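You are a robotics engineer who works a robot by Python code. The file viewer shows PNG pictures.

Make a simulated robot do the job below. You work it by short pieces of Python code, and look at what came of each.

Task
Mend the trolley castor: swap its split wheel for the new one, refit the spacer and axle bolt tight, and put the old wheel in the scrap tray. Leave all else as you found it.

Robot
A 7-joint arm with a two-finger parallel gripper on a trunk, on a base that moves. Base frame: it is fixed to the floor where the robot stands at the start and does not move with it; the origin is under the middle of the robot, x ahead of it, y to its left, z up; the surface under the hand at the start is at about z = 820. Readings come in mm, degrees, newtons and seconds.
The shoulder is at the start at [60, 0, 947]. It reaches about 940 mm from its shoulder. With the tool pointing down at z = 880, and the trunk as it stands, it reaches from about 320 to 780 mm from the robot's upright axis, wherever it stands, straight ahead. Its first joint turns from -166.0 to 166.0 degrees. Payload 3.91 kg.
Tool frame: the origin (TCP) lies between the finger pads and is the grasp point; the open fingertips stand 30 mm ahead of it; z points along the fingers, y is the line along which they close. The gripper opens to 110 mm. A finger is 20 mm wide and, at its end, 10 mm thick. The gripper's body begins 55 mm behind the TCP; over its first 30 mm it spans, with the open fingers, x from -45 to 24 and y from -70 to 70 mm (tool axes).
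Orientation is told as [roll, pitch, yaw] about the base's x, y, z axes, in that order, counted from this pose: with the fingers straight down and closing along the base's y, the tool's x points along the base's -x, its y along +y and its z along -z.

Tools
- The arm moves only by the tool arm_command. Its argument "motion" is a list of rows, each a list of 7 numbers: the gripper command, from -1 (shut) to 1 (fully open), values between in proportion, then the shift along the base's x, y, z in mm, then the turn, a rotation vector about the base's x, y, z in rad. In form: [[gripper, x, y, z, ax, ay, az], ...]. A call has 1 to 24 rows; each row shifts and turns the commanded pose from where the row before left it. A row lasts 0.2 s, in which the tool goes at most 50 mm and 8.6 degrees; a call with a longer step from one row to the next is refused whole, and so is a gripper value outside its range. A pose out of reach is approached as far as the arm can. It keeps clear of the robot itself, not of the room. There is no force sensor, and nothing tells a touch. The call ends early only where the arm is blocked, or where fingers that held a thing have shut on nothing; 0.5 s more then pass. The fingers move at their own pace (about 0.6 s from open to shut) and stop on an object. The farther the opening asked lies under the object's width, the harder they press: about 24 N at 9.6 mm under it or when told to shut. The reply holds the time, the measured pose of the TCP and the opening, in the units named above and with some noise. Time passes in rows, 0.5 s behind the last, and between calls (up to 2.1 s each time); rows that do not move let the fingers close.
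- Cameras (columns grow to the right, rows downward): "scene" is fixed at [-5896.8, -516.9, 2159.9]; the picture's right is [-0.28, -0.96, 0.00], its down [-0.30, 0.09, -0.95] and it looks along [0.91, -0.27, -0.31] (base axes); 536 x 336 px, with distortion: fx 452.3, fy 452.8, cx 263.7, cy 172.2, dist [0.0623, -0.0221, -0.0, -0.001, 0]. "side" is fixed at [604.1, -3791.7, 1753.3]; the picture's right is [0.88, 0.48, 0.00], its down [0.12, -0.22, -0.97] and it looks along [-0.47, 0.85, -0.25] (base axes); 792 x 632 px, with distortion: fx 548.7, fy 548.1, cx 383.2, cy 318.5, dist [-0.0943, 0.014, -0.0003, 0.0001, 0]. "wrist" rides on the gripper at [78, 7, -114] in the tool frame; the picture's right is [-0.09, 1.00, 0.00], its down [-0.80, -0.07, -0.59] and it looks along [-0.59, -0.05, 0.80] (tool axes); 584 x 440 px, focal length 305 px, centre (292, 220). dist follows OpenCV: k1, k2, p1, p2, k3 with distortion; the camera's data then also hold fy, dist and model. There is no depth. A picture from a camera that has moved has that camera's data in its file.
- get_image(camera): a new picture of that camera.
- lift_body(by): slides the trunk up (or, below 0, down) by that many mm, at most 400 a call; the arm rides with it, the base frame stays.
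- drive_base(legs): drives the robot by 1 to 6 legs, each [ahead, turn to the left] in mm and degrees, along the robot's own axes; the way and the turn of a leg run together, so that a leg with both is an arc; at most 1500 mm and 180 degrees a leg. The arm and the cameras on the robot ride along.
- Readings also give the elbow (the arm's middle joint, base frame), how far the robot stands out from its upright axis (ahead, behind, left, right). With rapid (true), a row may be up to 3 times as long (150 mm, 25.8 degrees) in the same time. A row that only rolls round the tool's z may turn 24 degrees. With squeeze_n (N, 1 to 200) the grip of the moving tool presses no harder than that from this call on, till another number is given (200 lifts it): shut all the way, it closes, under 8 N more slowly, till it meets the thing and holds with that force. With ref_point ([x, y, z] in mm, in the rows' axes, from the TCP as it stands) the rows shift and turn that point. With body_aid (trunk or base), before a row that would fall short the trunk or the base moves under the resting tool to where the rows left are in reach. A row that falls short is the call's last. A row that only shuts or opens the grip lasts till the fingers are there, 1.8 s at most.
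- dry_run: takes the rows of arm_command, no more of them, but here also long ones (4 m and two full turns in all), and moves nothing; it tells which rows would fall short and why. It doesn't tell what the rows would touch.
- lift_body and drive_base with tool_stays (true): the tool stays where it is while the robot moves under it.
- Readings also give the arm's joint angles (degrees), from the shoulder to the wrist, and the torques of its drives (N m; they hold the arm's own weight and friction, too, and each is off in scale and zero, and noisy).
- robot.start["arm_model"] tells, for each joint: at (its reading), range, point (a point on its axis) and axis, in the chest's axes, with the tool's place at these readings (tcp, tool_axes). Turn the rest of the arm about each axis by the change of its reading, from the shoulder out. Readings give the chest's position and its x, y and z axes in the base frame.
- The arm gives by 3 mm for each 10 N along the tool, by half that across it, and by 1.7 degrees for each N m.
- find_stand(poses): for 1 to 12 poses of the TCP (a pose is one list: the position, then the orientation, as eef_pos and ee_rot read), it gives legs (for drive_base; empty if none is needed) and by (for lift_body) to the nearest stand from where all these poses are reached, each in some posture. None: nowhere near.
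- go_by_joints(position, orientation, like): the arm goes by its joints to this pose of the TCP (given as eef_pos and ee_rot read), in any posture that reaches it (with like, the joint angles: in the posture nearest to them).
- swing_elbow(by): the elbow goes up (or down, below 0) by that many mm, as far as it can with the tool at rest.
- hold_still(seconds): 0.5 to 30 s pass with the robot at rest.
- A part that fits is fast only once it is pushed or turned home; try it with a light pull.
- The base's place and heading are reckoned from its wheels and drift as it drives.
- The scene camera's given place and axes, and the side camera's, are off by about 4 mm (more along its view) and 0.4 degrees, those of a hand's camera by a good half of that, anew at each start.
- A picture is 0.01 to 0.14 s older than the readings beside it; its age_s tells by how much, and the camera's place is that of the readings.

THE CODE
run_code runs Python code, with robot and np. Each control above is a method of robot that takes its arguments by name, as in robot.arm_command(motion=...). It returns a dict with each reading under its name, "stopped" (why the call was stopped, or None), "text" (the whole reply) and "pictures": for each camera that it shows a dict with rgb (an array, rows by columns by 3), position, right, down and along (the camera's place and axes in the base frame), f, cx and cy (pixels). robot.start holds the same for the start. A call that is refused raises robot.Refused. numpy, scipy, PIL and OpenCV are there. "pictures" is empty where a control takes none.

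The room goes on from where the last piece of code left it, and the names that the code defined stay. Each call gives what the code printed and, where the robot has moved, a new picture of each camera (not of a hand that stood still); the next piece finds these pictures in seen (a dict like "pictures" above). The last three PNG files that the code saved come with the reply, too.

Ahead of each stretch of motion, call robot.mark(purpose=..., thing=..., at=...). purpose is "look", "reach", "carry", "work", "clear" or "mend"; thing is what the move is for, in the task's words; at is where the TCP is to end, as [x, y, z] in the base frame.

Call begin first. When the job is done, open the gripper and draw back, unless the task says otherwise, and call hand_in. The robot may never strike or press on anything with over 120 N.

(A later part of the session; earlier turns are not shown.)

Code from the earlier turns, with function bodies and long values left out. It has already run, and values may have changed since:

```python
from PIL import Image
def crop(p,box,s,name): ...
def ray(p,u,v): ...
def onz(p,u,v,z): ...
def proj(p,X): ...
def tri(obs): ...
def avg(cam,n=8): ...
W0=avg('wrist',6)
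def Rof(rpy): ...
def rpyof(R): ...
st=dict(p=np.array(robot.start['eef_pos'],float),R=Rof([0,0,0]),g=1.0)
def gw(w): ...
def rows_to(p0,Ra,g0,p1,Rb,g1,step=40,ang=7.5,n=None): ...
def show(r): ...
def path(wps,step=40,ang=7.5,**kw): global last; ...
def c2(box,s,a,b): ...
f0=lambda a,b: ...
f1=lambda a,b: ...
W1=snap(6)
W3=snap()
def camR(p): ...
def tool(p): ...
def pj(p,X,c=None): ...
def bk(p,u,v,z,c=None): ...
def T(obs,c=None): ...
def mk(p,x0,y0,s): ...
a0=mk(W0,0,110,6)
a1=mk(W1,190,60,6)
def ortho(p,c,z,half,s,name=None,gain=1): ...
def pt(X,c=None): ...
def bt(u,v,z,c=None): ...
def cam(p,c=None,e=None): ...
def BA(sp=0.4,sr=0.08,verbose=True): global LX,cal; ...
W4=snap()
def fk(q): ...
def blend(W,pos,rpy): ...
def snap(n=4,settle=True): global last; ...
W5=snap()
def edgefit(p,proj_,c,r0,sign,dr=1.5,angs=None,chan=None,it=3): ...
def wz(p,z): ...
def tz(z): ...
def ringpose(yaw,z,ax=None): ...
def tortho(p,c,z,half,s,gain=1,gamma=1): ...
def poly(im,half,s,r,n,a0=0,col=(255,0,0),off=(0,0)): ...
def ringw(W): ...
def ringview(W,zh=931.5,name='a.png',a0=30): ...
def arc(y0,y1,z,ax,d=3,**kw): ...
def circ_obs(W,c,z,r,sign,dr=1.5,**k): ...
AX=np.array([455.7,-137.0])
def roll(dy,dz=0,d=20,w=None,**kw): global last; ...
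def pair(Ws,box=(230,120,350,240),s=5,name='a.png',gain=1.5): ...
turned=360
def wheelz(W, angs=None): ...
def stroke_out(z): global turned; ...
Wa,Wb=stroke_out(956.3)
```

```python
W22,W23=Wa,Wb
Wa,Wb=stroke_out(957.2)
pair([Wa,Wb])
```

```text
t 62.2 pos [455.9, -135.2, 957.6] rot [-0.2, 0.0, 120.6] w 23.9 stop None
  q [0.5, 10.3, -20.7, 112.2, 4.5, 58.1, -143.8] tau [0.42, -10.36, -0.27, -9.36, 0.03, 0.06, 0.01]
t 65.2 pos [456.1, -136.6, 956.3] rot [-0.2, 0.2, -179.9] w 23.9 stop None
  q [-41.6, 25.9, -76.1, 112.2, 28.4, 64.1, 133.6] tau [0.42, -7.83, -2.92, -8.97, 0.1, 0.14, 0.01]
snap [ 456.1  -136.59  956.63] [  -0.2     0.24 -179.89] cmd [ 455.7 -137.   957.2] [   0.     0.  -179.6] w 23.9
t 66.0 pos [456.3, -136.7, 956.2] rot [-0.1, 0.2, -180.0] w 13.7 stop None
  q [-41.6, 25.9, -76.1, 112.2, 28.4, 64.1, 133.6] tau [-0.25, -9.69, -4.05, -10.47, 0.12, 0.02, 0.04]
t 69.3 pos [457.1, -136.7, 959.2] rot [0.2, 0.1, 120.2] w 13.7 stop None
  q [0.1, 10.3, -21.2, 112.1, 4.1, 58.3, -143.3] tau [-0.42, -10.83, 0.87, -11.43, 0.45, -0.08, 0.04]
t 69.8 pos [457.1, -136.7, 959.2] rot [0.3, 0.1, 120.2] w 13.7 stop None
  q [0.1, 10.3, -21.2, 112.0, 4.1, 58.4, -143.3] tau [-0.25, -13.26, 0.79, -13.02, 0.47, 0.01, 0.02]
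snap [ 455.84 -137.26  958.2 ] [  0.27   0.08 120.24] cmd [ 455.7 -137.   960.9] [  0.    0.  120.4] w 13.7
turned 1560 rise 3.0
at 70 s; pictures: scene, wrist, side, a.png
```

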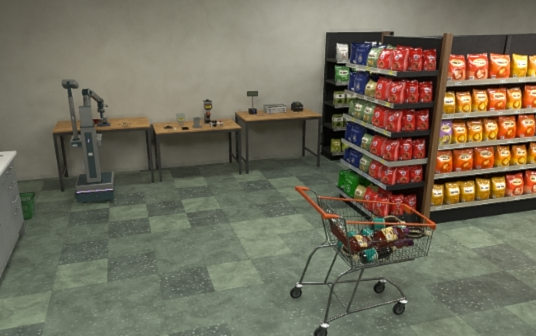

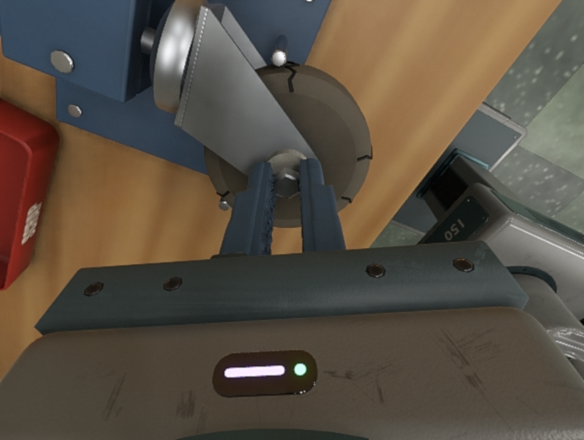

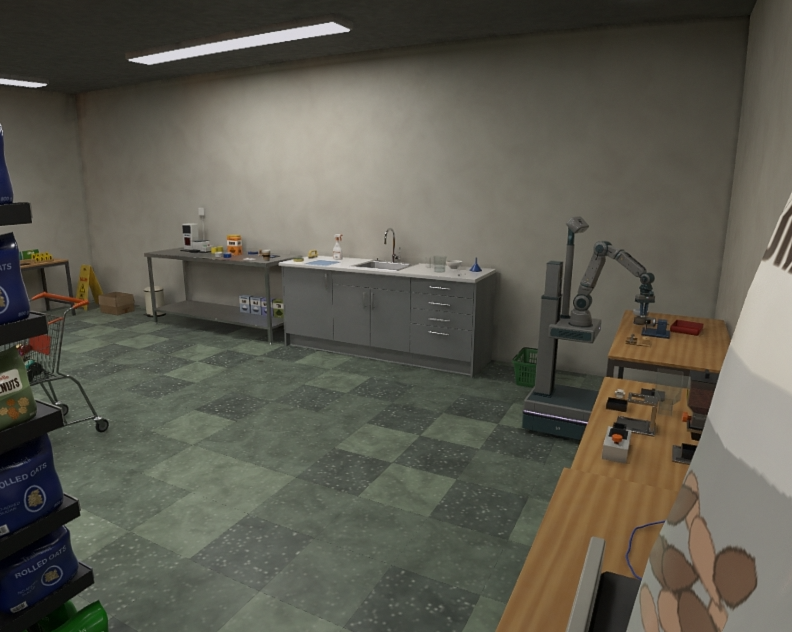

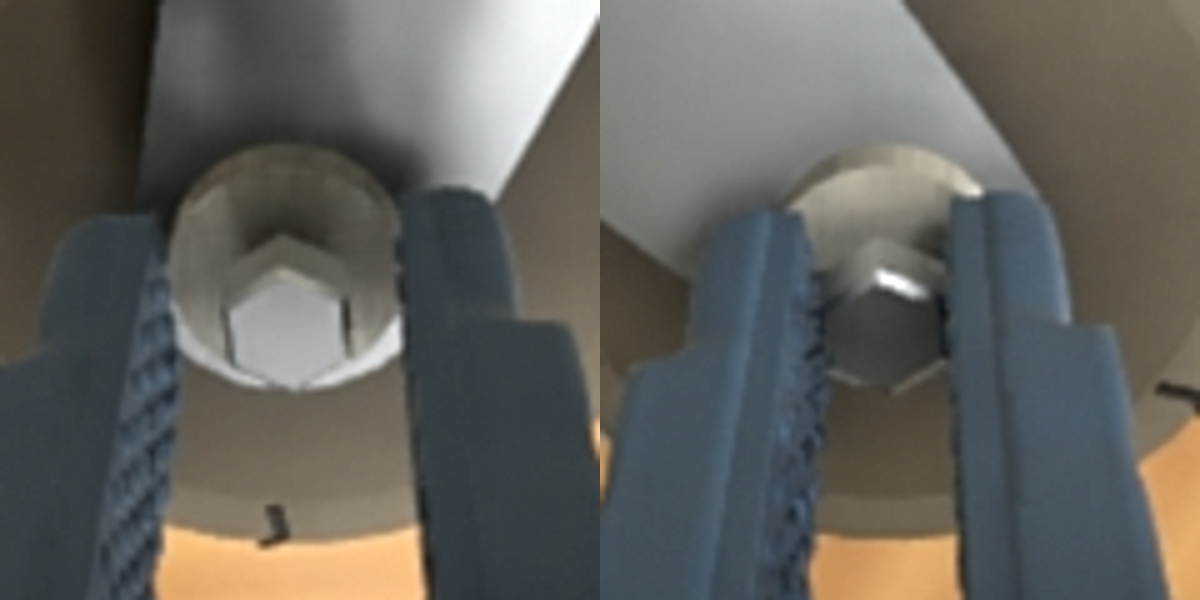

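```python
W24,W25=Wa,Wb
Wa,Wb=stroke_out(958.2)
pair([Wa,Wb])
```

```text
t 70.5 pos [455.7, -136.1, 957.9] rot [0.2, 0.2, 120.2] w 23.9 stop None
  q [0.0, 10.2, -21.1, 112.2, 4.1, 58.3, -143.2] tau [0.49, -9.7, 0.01, -9.4, 0.0, 0.1, 0.02]
t 73.6 pos [455.9, -136.4, 957.7] rot [-0.3, 0.1, 180.0] w 23.9 stop None
  q [-41.2, 25.1, -75.2, 112.1, 27.4, 64.0, 134.7] tau [0.65, -8.62, -2.64, -8.37, -0.12, -0.12, -0.02]
snap [ 455.17 -137.07  958.46] [ -0.26   0.09 179.99] cmd [ 455.7 -137.   958.2] [   0.     0.  -179.6] w 23.9
t 74.4 pos [455.6, -137.1, 958.6] rot [0.1, -0.1, 179.8] w 13.4 stop None
  q [-41.6, 25.2, -75.4, 112.1, 27.0, 63.8, 135.0] tau [-0.95, -9.36, -2.81, -10.6, 0.54, 0.62, 0.02]
t 77.7 pos [455.2, -136.7, 960.6] rot [0.1, 0.1, 120.4] w 13.4 stop None
  q [0.7, 10.1, -20.4, 111.9, 3.9, 58.7, -143.2] tau [-0.51, -10.4, 1.55, -9.25, 0.64, 0.07, -0.01]
t 78.0 pos [455.0, -137.7, 960.1] rot [0.0, 0.1, 120.5] w 13.4 stop None
  q [0.7, 10.1, -20.4, 111.8, 3.8, 58.8, -143.2] tau [-0.57, -10.41, 1.1, -10.13, 0.71, 0.11, 0.03]
snap [ 454.95 -137.73  960.06] [  0.13   0.14 120.55] cmd [ 455.7 -137.   961.9] [  0.    0.  120.4] w 13.4
turned 1860 rise 1.5
at 78 s; pictures: scene, wrist, side, a.png
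```

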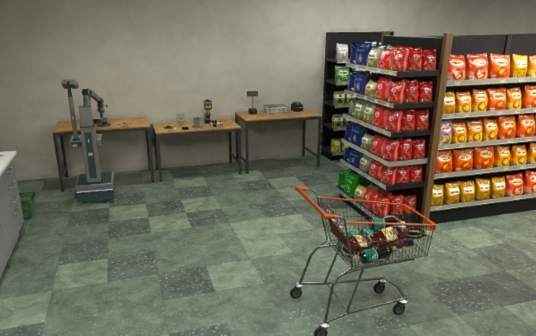

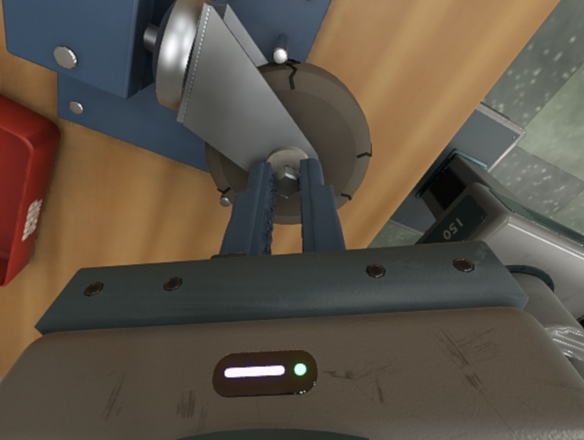

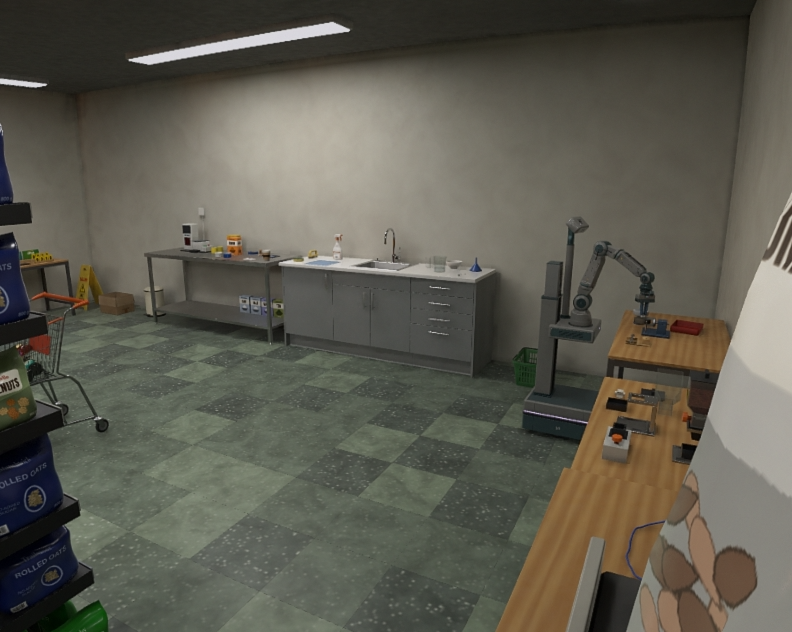

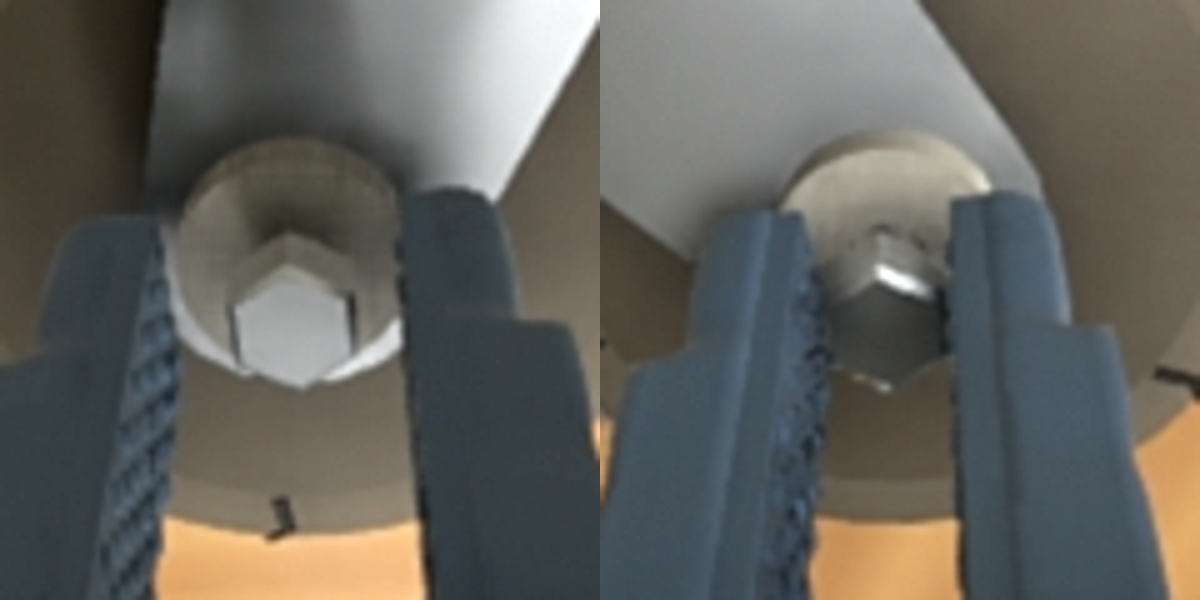

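```python
W26,W27=Wa,Wb
robot.mark(purpose='work',thing='draw the axle bolt out',at=[455.5,-137.3,1030])
r=path([dict(p=[455.5,-137.3,980],step=6)])
W28=snap(settle=False)
if last['eef_pos'][2]>977 and last['grip_width']>12:
    r=path([dict(p=[455.5,-137.3,1030],step=12)])
W29=snap(settle=False)
pair([W28,W29],box=(230,70,350,220),gain=1.2)
```

```text
t 79.2 pos [455.8, -136.9, 978.7] rot [0.1, 0.1, 120.1] w 13.4 stop None
  q [0.6, 8.9, -20.4, 109.9, 3.4, 61.8, -142.5] tau [0.46, -10.44, 0.18, -9.87, -0.01, 0.09, -0.03]
snap [ 455.41 -136.73  978.15] [  0.13   0.08 120.19] cmd [ 455.5 -137.3  980. ] [  0.    0.  120.4] w 13.4
t 80.5 pos [456.9, -136.2, 1030.6] rot [0.0, 0.2, 120.1] w 13.4 stop None
  q [0.5, 6.4, -20.1, 104.3, 2.3, 69.7, -141.4] tau [0.42, -9.22, 0.16, -10.1, -0.05, 0.1, 0.0]
snap [ 456.17 -136.05 1029.58] [  0.01   0.15 120.13] cmd [ 455.5 -137.3 1030. ] [  0.    0.  120.4] w 13.4
at 81 s; pictures: scene, wrist, side, a.png
```

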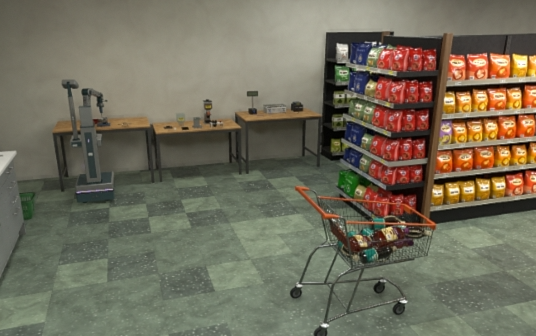

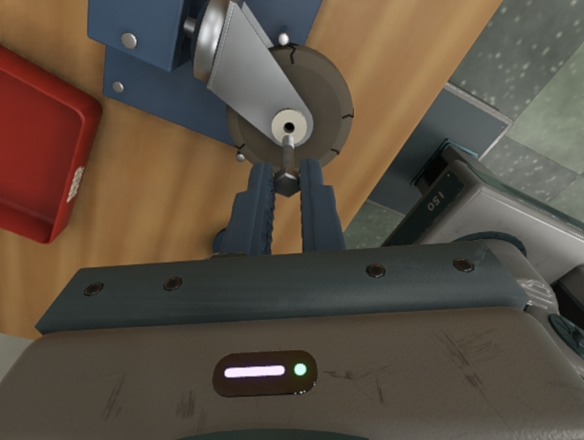

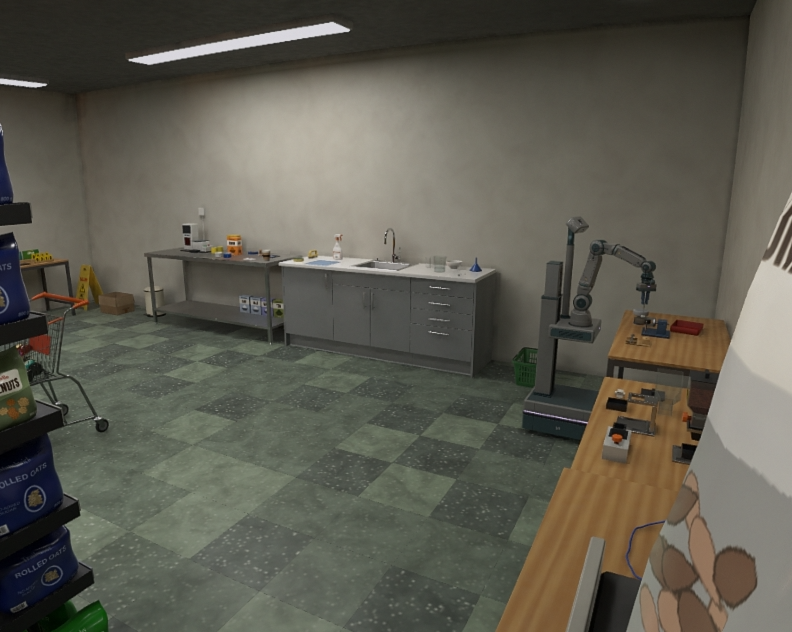

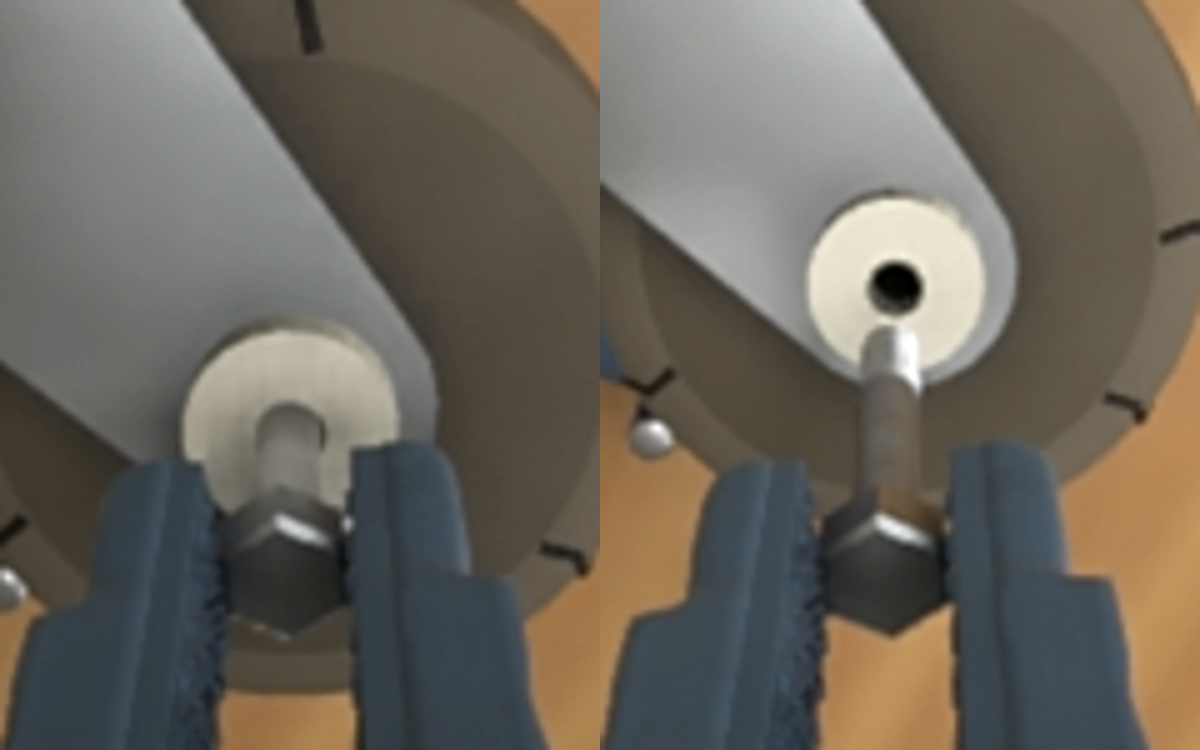

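```python
for z in (75,80,85,90): print(z,bt(288.1,135,z))
print('head',bt(230+288/5,70+582/5,22),bt(230+288/5,70+582/5,23))
crop(W29,(262,100,317,200),12,'a.png')
crop(W29,(0,0,200,280),4,'b.png')
Image.fromarray(np.hstack([ortho(W,(700,20),860,(130,130),1.7) for W in (W29,W27,W1)])).save('c.png')
print(edgefit(W29,wz(W29,923.5),AX,13,-1,2)[:3],edgefit(W29,wz(W29,923.5),AX,4.6,1,1.5)[:3],edgefit(W29,wz(W29,910),AX,48.6,1,2,angs=np.arange(100,260,2))[:3])
for W in (W0,W1): print('new bore',edgefit(W,wz(W,913.5),LX['new'][:2],5,1,1.2)[:3],'hub',edgefit(W,wz(W,913.5),LX['new'][:2],40,1,3)[:3],'rim',edgefit(W,wz(W,913.5),LX['new'][:2],49,-1,3,chan=(-1,0,1),angs=np.arange(0,360,3))[:3])
```

```text
75 [ 6.55  0.71 75.  ]
80 [ 4.65  0.48 80.  ]
85 [ 2.76  0.24 85.  ]
90 [ 0.87  0.01 90.  ]
head [-0.91  0.26 22.  ] [-1.49  0.19 23.  ]
(array([ 455.89, -136.73]), np.float64(13.134941637022507), np.float64(0.05228582707097651)) (array([ 455.94, -136.63]), np.float64(4.0534425910312954), np.float64(0.035988974828856435)) (array([ 457.73, -137.69]), np.float64(50.30554364256644), np.float64(0.14487742384237734))
new bore (array([431.16,  82.4 ]), np.float64(5.232046931606872), np.float64(0.08980709968520628)) hub (array([429.87,  83.3 ]), np.float64(39.49115164363521), np.float64(0.07649006827338667)) rim (array([428.58,  83.9 ]), np.float64(48.39443293746563), np.float64(0.25660918566745394))
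new bore (array([430.78,  82.74]), np.float64(5.572402885062326), np.float64(0.1257463622580648)) hub (array([429.58,  80.75]), np.float64(39.490445829741674), np.float64(0.07239871126181541)) rim (array([428.55,  78.79]), np.float64(48.311642845376674), np.float64(0.1366861555451493))
at 81 s; pictures: a.png, b.png, c.png
```

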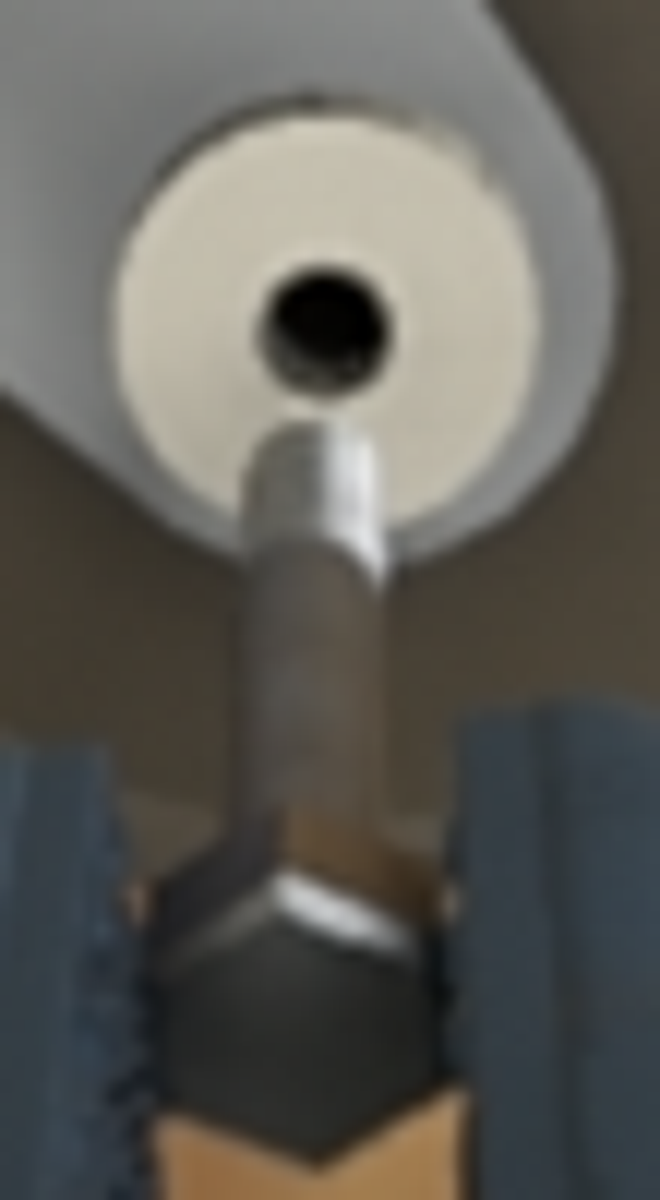

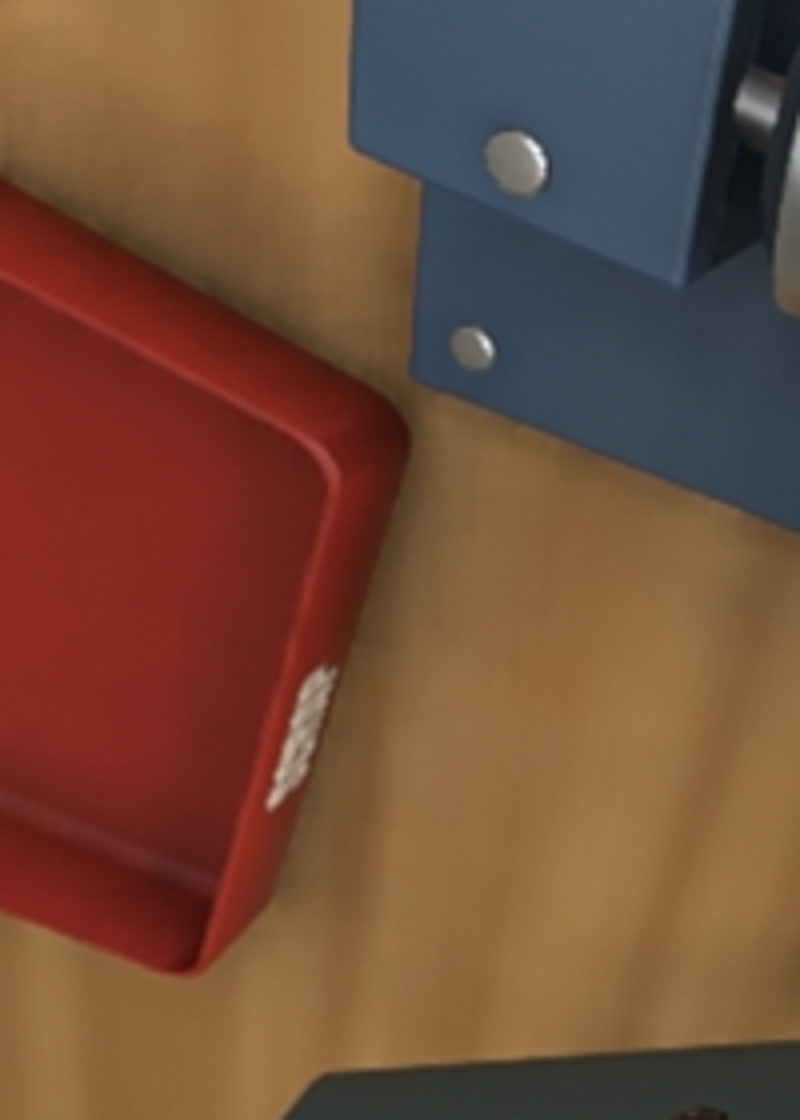

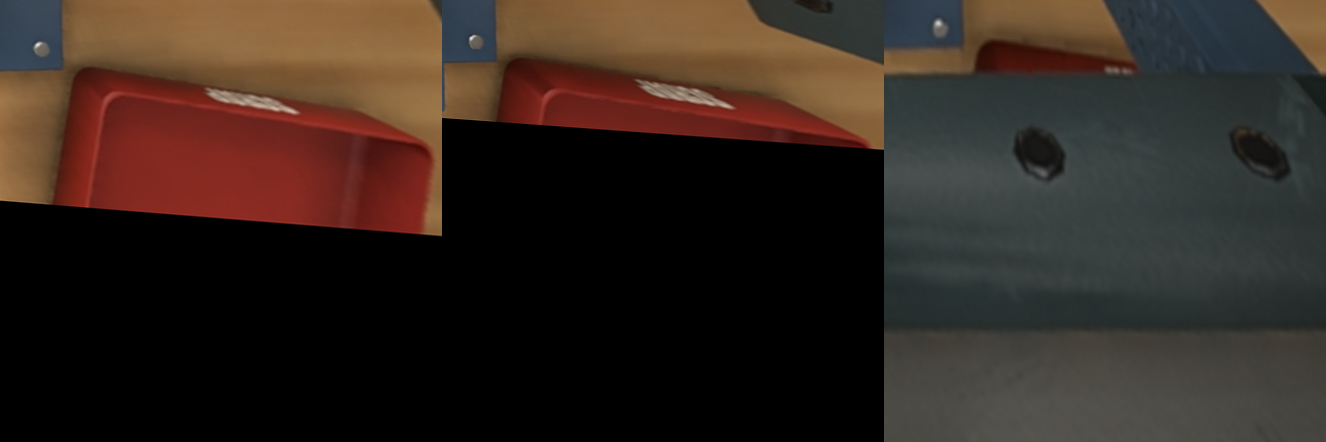

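```python
HOLE=np.array([500.9,-414.9]); TIP=np.array([-0.9,0.25,85])
def tippose(xy,z,yaw):
    R=Rof([0,0,yaw]); return dict(p=np.r_[np.array(xy)-(R@TIP)[:2],z],R=R)
robot.mark(purpose='carry',thing='axle bolt to the holed block',at=[500,-415.1,915])
r=path([dict(p=[462,-175,1036],rpy=[0,0,104],ang=8.3),dict(p=[485,-310,1015],rpy=[0,0,48],ang=8.3),dict(p=[498,-400,975],rpy=[0,0,8],ang=8.3),dict(**tippose(HOLE,947,0.4),step=18)])
W30=snap()
print(edgefit(W30,wz(W30,856.5),HOLE,5.2,1,2,angs=np.arange(90,270,3))[:3], W30['tl'][0]+W30['tl'][1]@TIP)
print([edgefit(W,wz(W,856.5),HOLE,5.2,1,2)[:3] for W in (W3,W4,W5)])
pair([W30],box=(230,70,350,220),s=7,gain=1.2)
```

```text
t 84.2 pos [500.0, -415.2, 946.4] rot [0.1, -0.3, 0.4] w 13.4 stop None
  q [19.7, 43.5, -42.8, 71.1, 28.9, 75.8, -61.6] tau [-0.03, -16.77, -3.17, -9.08, -0.07, 0.15, 0.04]
snap [ 501.27 -414.11  946.59] [0.05 0.01 0.33] cmd [ 500.   -415.16  947.  ] [0.  0.  0.4] w 13.4
(array([ 500.3, -415.9]), np.float64(5.297718943412423), np.float64(0.048943079752443275)) [ 502.16 -413.79  861.59]
[(array([ 501.18, -415.31]), np.float64(5.2840162921144005), np.float64(0.05096600371985227)), (array([ 501.15, -415.23]), np.float64(5.337861098249628), np.float64(0.04986033203430695)), (array([ 499.92, -415.07]), np.float64(5.3305564870439195), np.float64(0.04962125968225317))]
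at 85 s; pictures: scene, wrist, side, a.png
```

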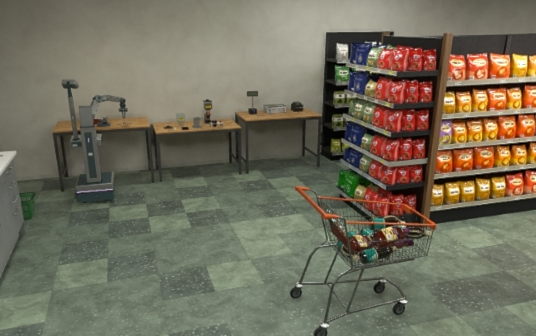

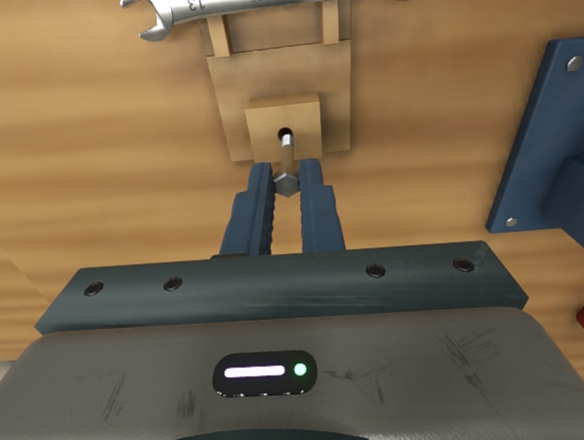

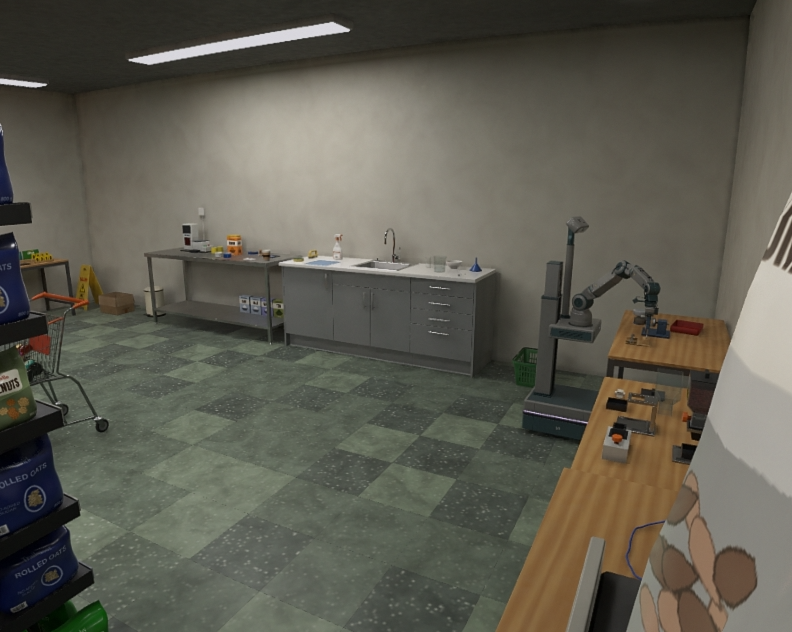

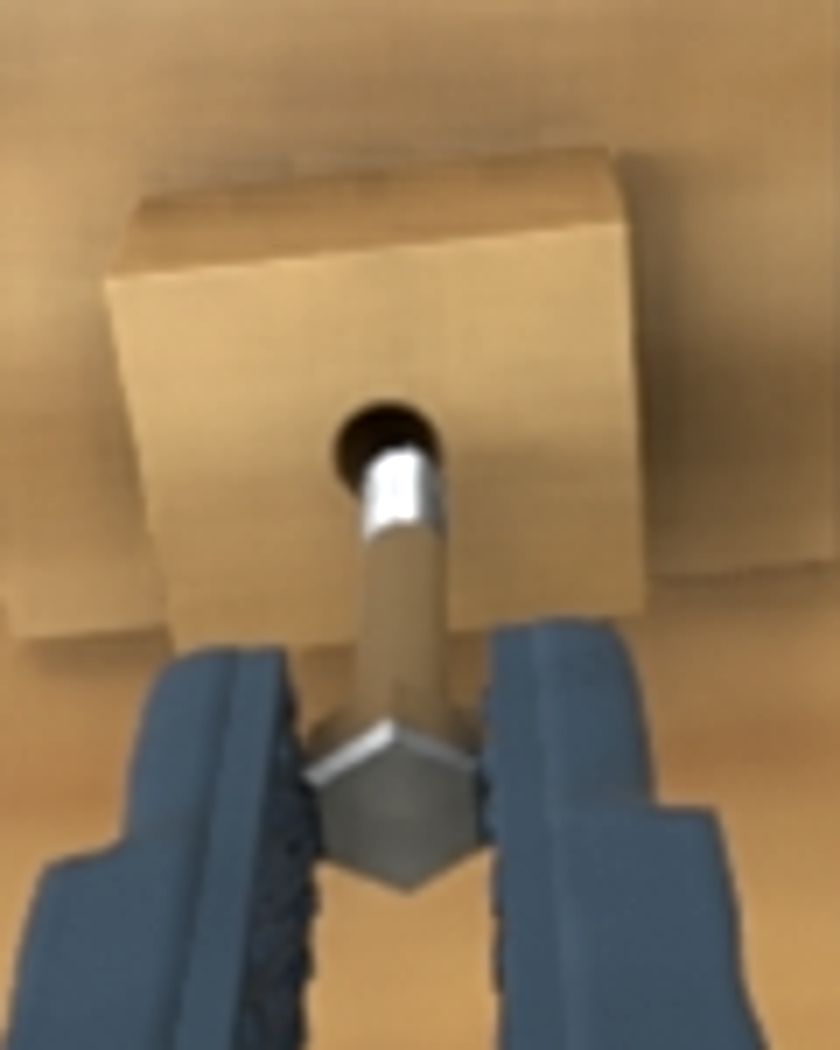

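```python
pb=st['p'][:2]+[-0.9,-1.1]
r=path([dict(p=[*pb,944],n=1),dict(p=[*pb,936],step=3)])
W31=snap(settle=False)
if last['eef_pos'][2]<938.3:
    r=path([dict(p=[*pb,918],step=6)])
W32=snap(settle=False)
pair([W31,W32],box=(230,70,350,220),s=5,gain=1.2)
```

```text
t 85.8 pos [499.5, -414.9, 934.0] rot [0.0, 0.0, 0.3] w 13.4 stop None
  q [19.8, 44.0, -42.4, 72.0, 29.1, 74.6, -61.9] tau [0.58, -17.37, -3.17, -8.63, 0.01, -0.06, -0.02]
snap [ 499.33 -414.7   934.28] [ 0.05 -0.02  0.37] cmd [ 499.1  -416.26  936.  ] [0.  0.  0.4] w 13.4
t 86.8 pos [500.3, -417.0, 916.8] rot [0.1, 0.0, 0.4] w 13.4 stop None
  q [19.2, 45.3, -43.2, 73.5, 30.6, 72.8, -63.0] tau [0.62, -17.71, -3.28, -8.53, 0.02, -0.04, -0.05]
snap [ 500.36 -416.42  916.9 ] [ 0.09 -0.04  0.42] cmd [ 499.1  -416.26  918.  ] [0.  0.  0.4] w 13.4
at 87 s; pictures: scene, wrist, side, a.png
```

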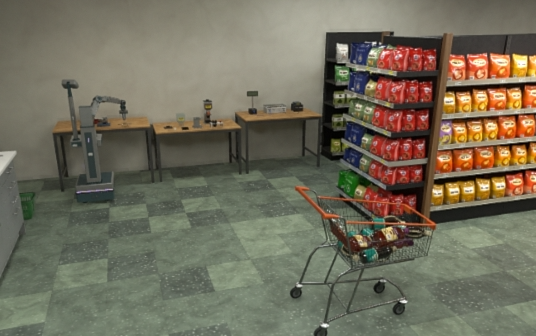

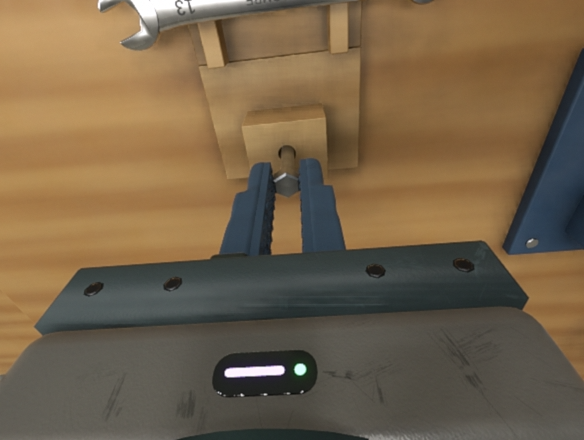

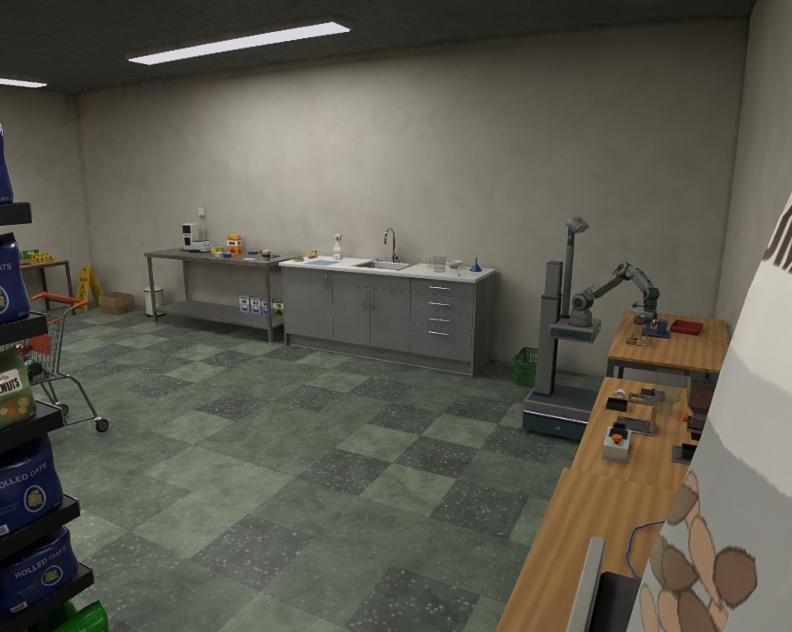

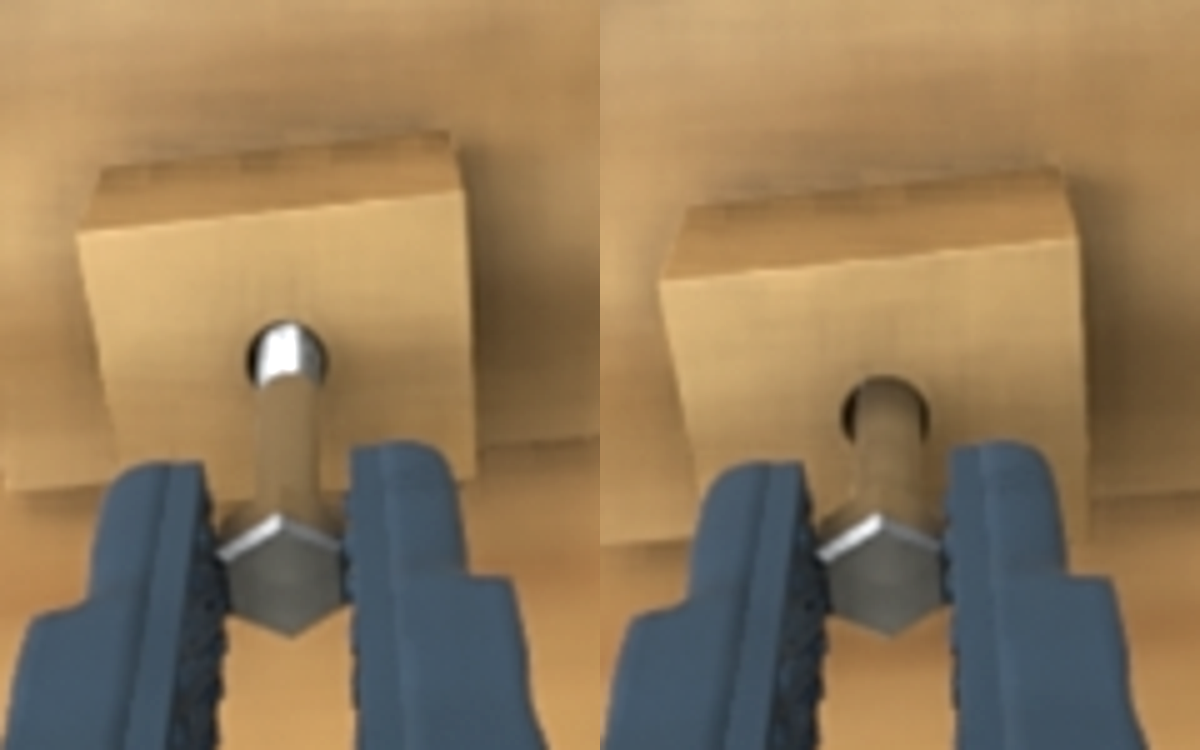

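```python
r=path([dict(p=[*pb,912.5],step=2)])
W33=snap(settle=False)
print(edgefit(W33,wz(W33,856.5),HOLE,5.2,1,2,angs=np.arange(90,270,3))[:3])
```

```text
t 87.7 pos [499.2, -416.1, 911.8] rot [0.0, 0.1, 0.3] w 13.4 stop None
  q [19.2, 45.4, -43.0, 74.2, 30.8, 72.0, -63.2] tau [-0.17, -18.1, -3.47, -8.69, 0.0, 0.0, -0.03]
snap [ 498.83 -415.84  911.72] [0.01 0.   0.39] cmd [ 499.1  -416.26  912.5 ] [0.  0.  0.4] w 13.4
(array([ 499.28, -415.95]), np.float64(5.433965153071547), np.float64(0.04564136484178016))
at 88 s; pictures: scene, wrist, side
```

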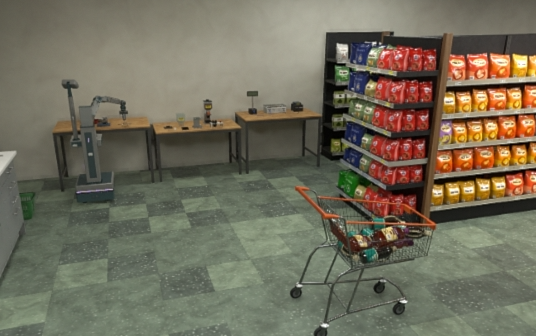

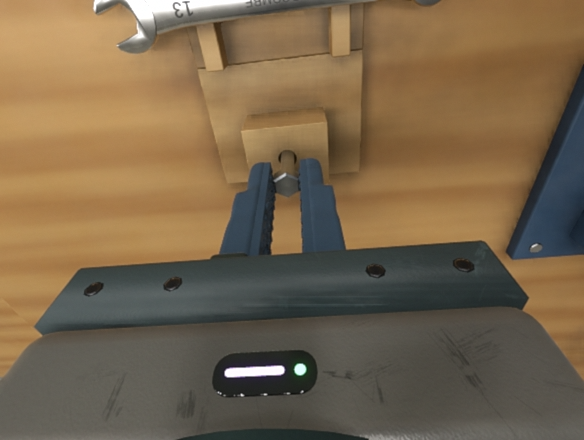

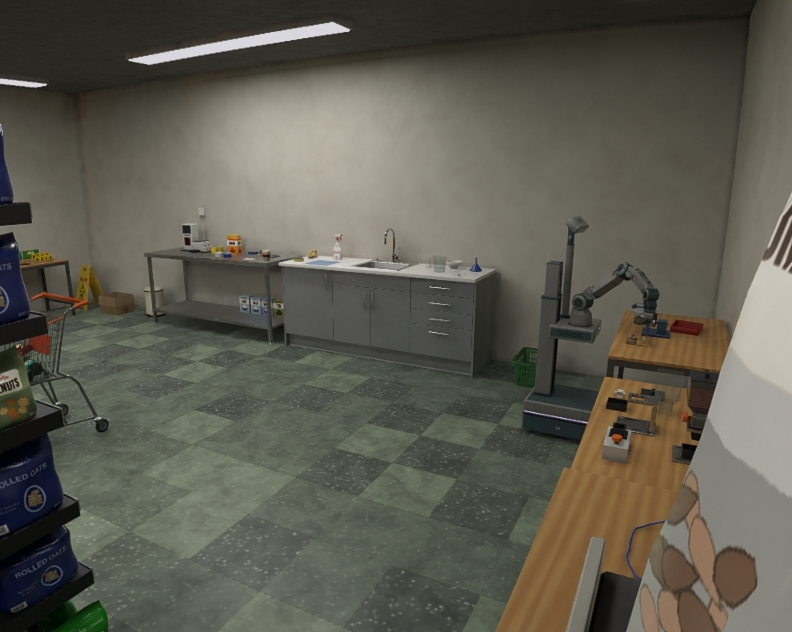

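```python
def oncyl(p,u,v,c,rad):
    zs=np.linspace(850,930,321); X=np.array([bk(p,u,v,z) for z in zs]); d=np.linalg.norm(X[:,:2]-c,axis=1)-rad
    return X[np.where(np.diff(np.sign(d)))[0]]
print('old bottom',oncyl(*a0(300,200),AX,49),oncyl(*a0(500,315),AX,49),oncyl(*a1(520,319),AX,49))
print('new bottom',oncyl(W0,535/2.2,213/2.2,[430,82],49),oncyl(W1,990/2.2,290/2.2,[430,82],49))
r=path([dict(p=[*pb,911],n=1),dict(w=28,n=1)])
W34=snap(settle=False)
robot.mark(purpose='reach',thing='split wheel',at=[455,-137,912])
r=path([dict(p=[*pb,935],w=35,step=20),dict(p=[490,-370,970],w=60),dict(p=[462,-180,978],w=110,rpy=[0,0,1.3]),dict(p=[455,-137,958],step=25)])
W35=snap()
pair([W33,W34],box=(230,70,350,220),s=5,gain=1.2)
crop(W35,(140,30,460,270),4,'b.png')
```

```text
old bottom [[ 410.84 -117.36  882.  ]] [[434.84 -92.69 882.75]] [[ 406.72 -137.89  882.75]]
new bottom [[382.59  94.28 883.25]] [[440.33  34.11 884.  ]]
t 88.4 pos [498.9, -415.8, 910.4] rot [0.0, 0.0, 0.4] w 27.7 stop None
  q [19.2, 45.5, -42.9, 74.2, 30.8, 71.9, -63.2] tau [0.44, -17.88, -3.44, -8.4, -0.08, 0.08, 0.01]
snap [ 499.54 -415.78  910.44] [ 0.   -0.03  0.43] cmd [ 499.1  -416.26  911.  ] [0.  0.  0.4] w 27.7
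t 91.2 pos [455.8, -136.5, 956.5] rot [-0.2, 0.0, 1.1] w 110.0 stop None
  q [-25.2, 14.3, -50.7, 112.3, 12.5, 59.0, -32.2] tau [0.69, -8.95, -0.76, -9.47, 0.05, 0.17, -0.04]
snap [ 455.74 -137.04  956.47] [-0.21  0.07  1.12] cmd [ 455. -137.  958.] [0.  0.  1.3] w 110.0
at 92 s; pictures: scene, wrist, side, a.png, b.png
```

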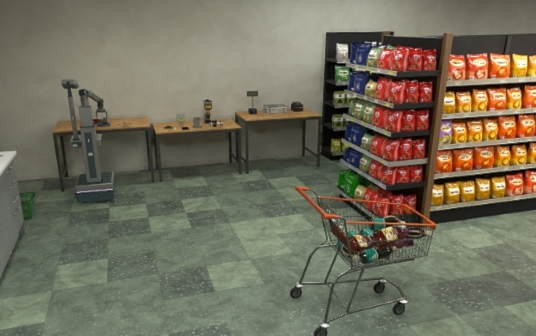

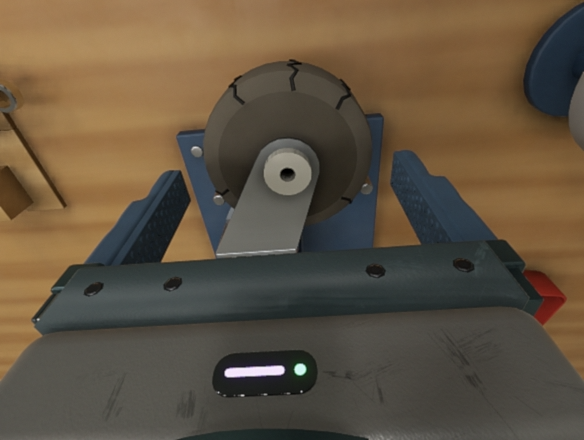

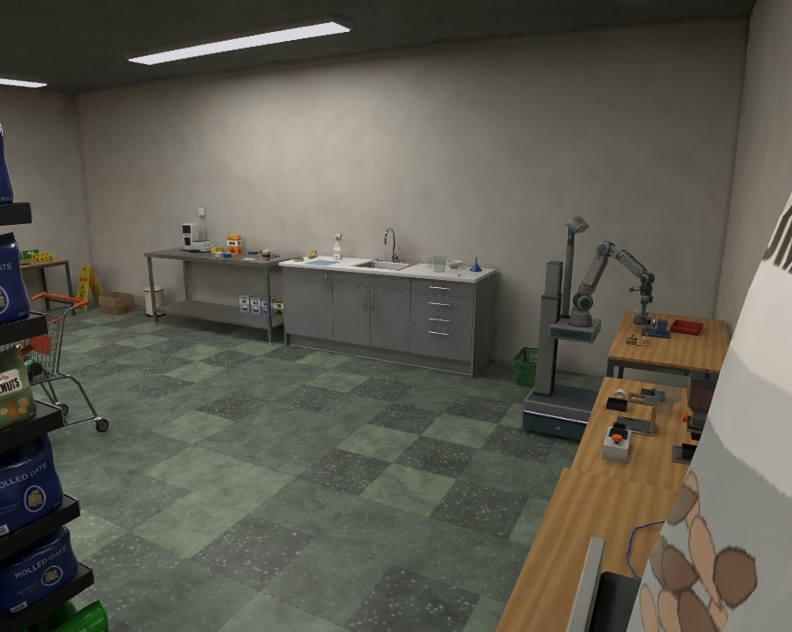

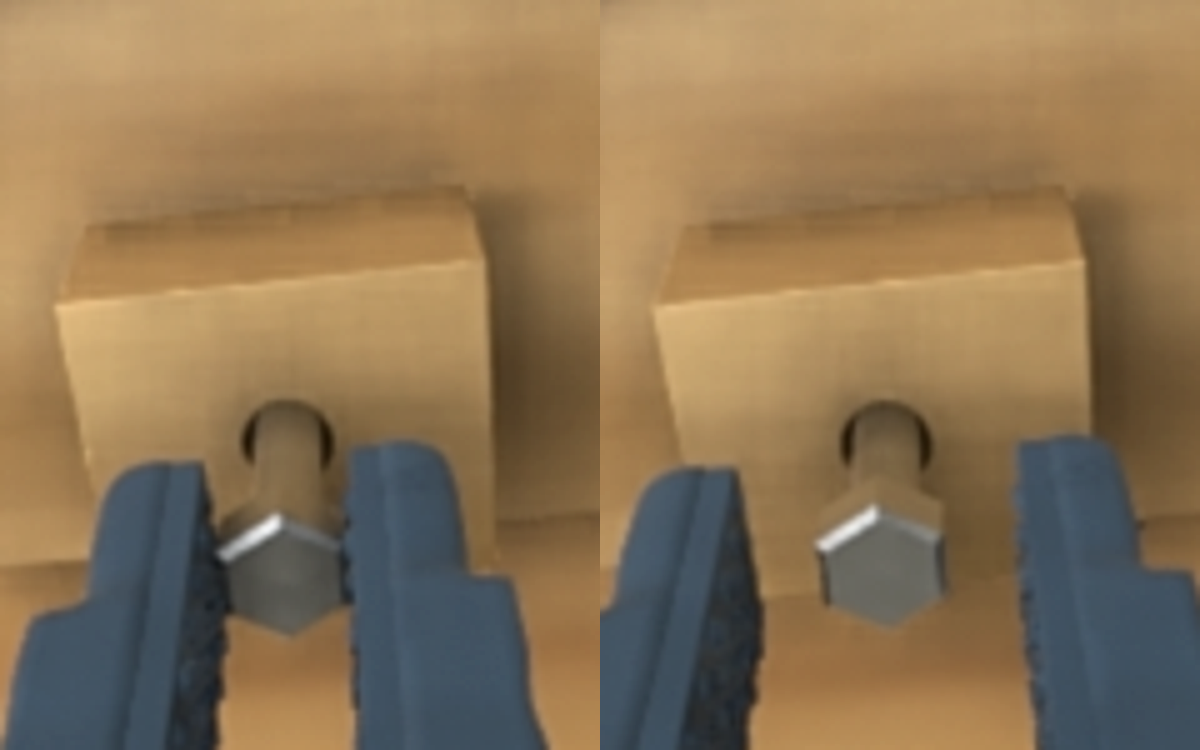

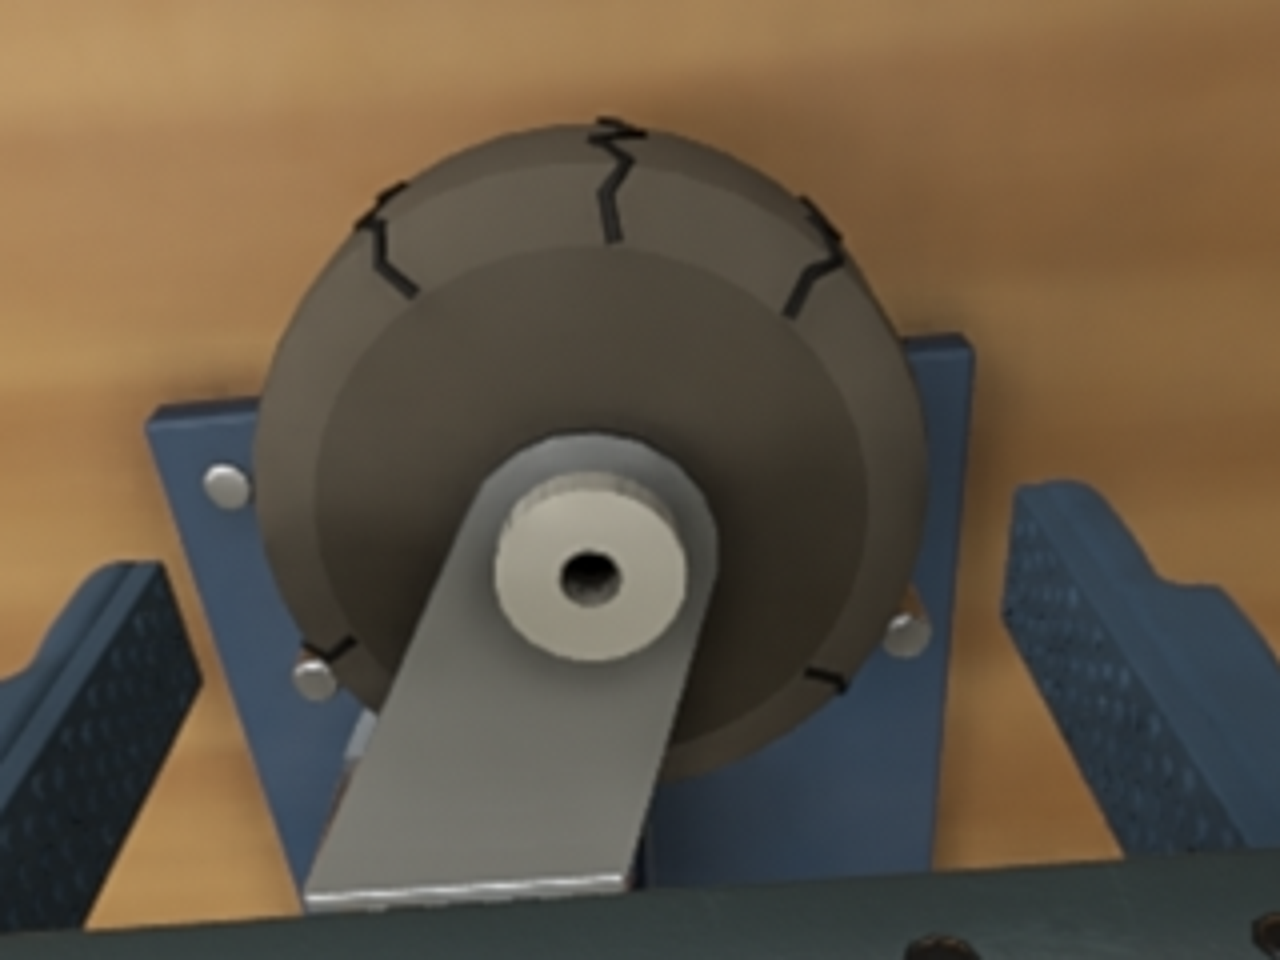

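```python
print('hub',edgefit(W35,wz(W35,910.3),AX,40,1,1.5,angs=np.arange(50,300,2))[:3],'sp',edgefit(W35,wz(W35,923.5),AX,13,-1,1)[:3])
r=path([dict(p=[455.3,-137.1,914],step=15),dict(w=80,n=1)])
W36=snap()
print('hub',edgefit(W36,wz(W36,910.3),AX,40,1,1.5,angs=np.arange(70,290,2))[:3],'sp',edgefit(W36,wz(W36,923.5),AX,13,-1,1)[:3])
crop(W36,(140,30,460,270),4,'b.png')
```

```text
hub (array([ 455.5 , -137.01]), np.float64(40.08385596153936), np.float64(0.07162270986108865)) sp (array([ 455.67, -136.91]), np.float64(13.101317014543941), np.float64(0.04990203082143285))
t 93.1 pos [455.4, -135.6, 913.4] rot [0.0, 0.0, 1.2] w 99.4 stop None
  q [-22.1, 18.1, -48.1, 115.9, 16.8, 53.0, -36.0] tau [-0.01, -10.05, -1.08, -8.15, 0.08, 0.11, -0.02]
snap [ 455.88 -135.77  913.66] [-0.04 -0.    1.22] cmd [ 455.3 -137.1  914. ] [0.  0.  1.3] w 99.5
hub (array([ 456.32, -135.87]), np.float64(40.32861488197753), np.float64(0.039338770692928904)) sp (array([ 456.51, -136.53]), np.float64(13.181961836560488), np.float64(0.05647127895583637))
at 94 s; pictures: scene, wrist, side, b.png
```

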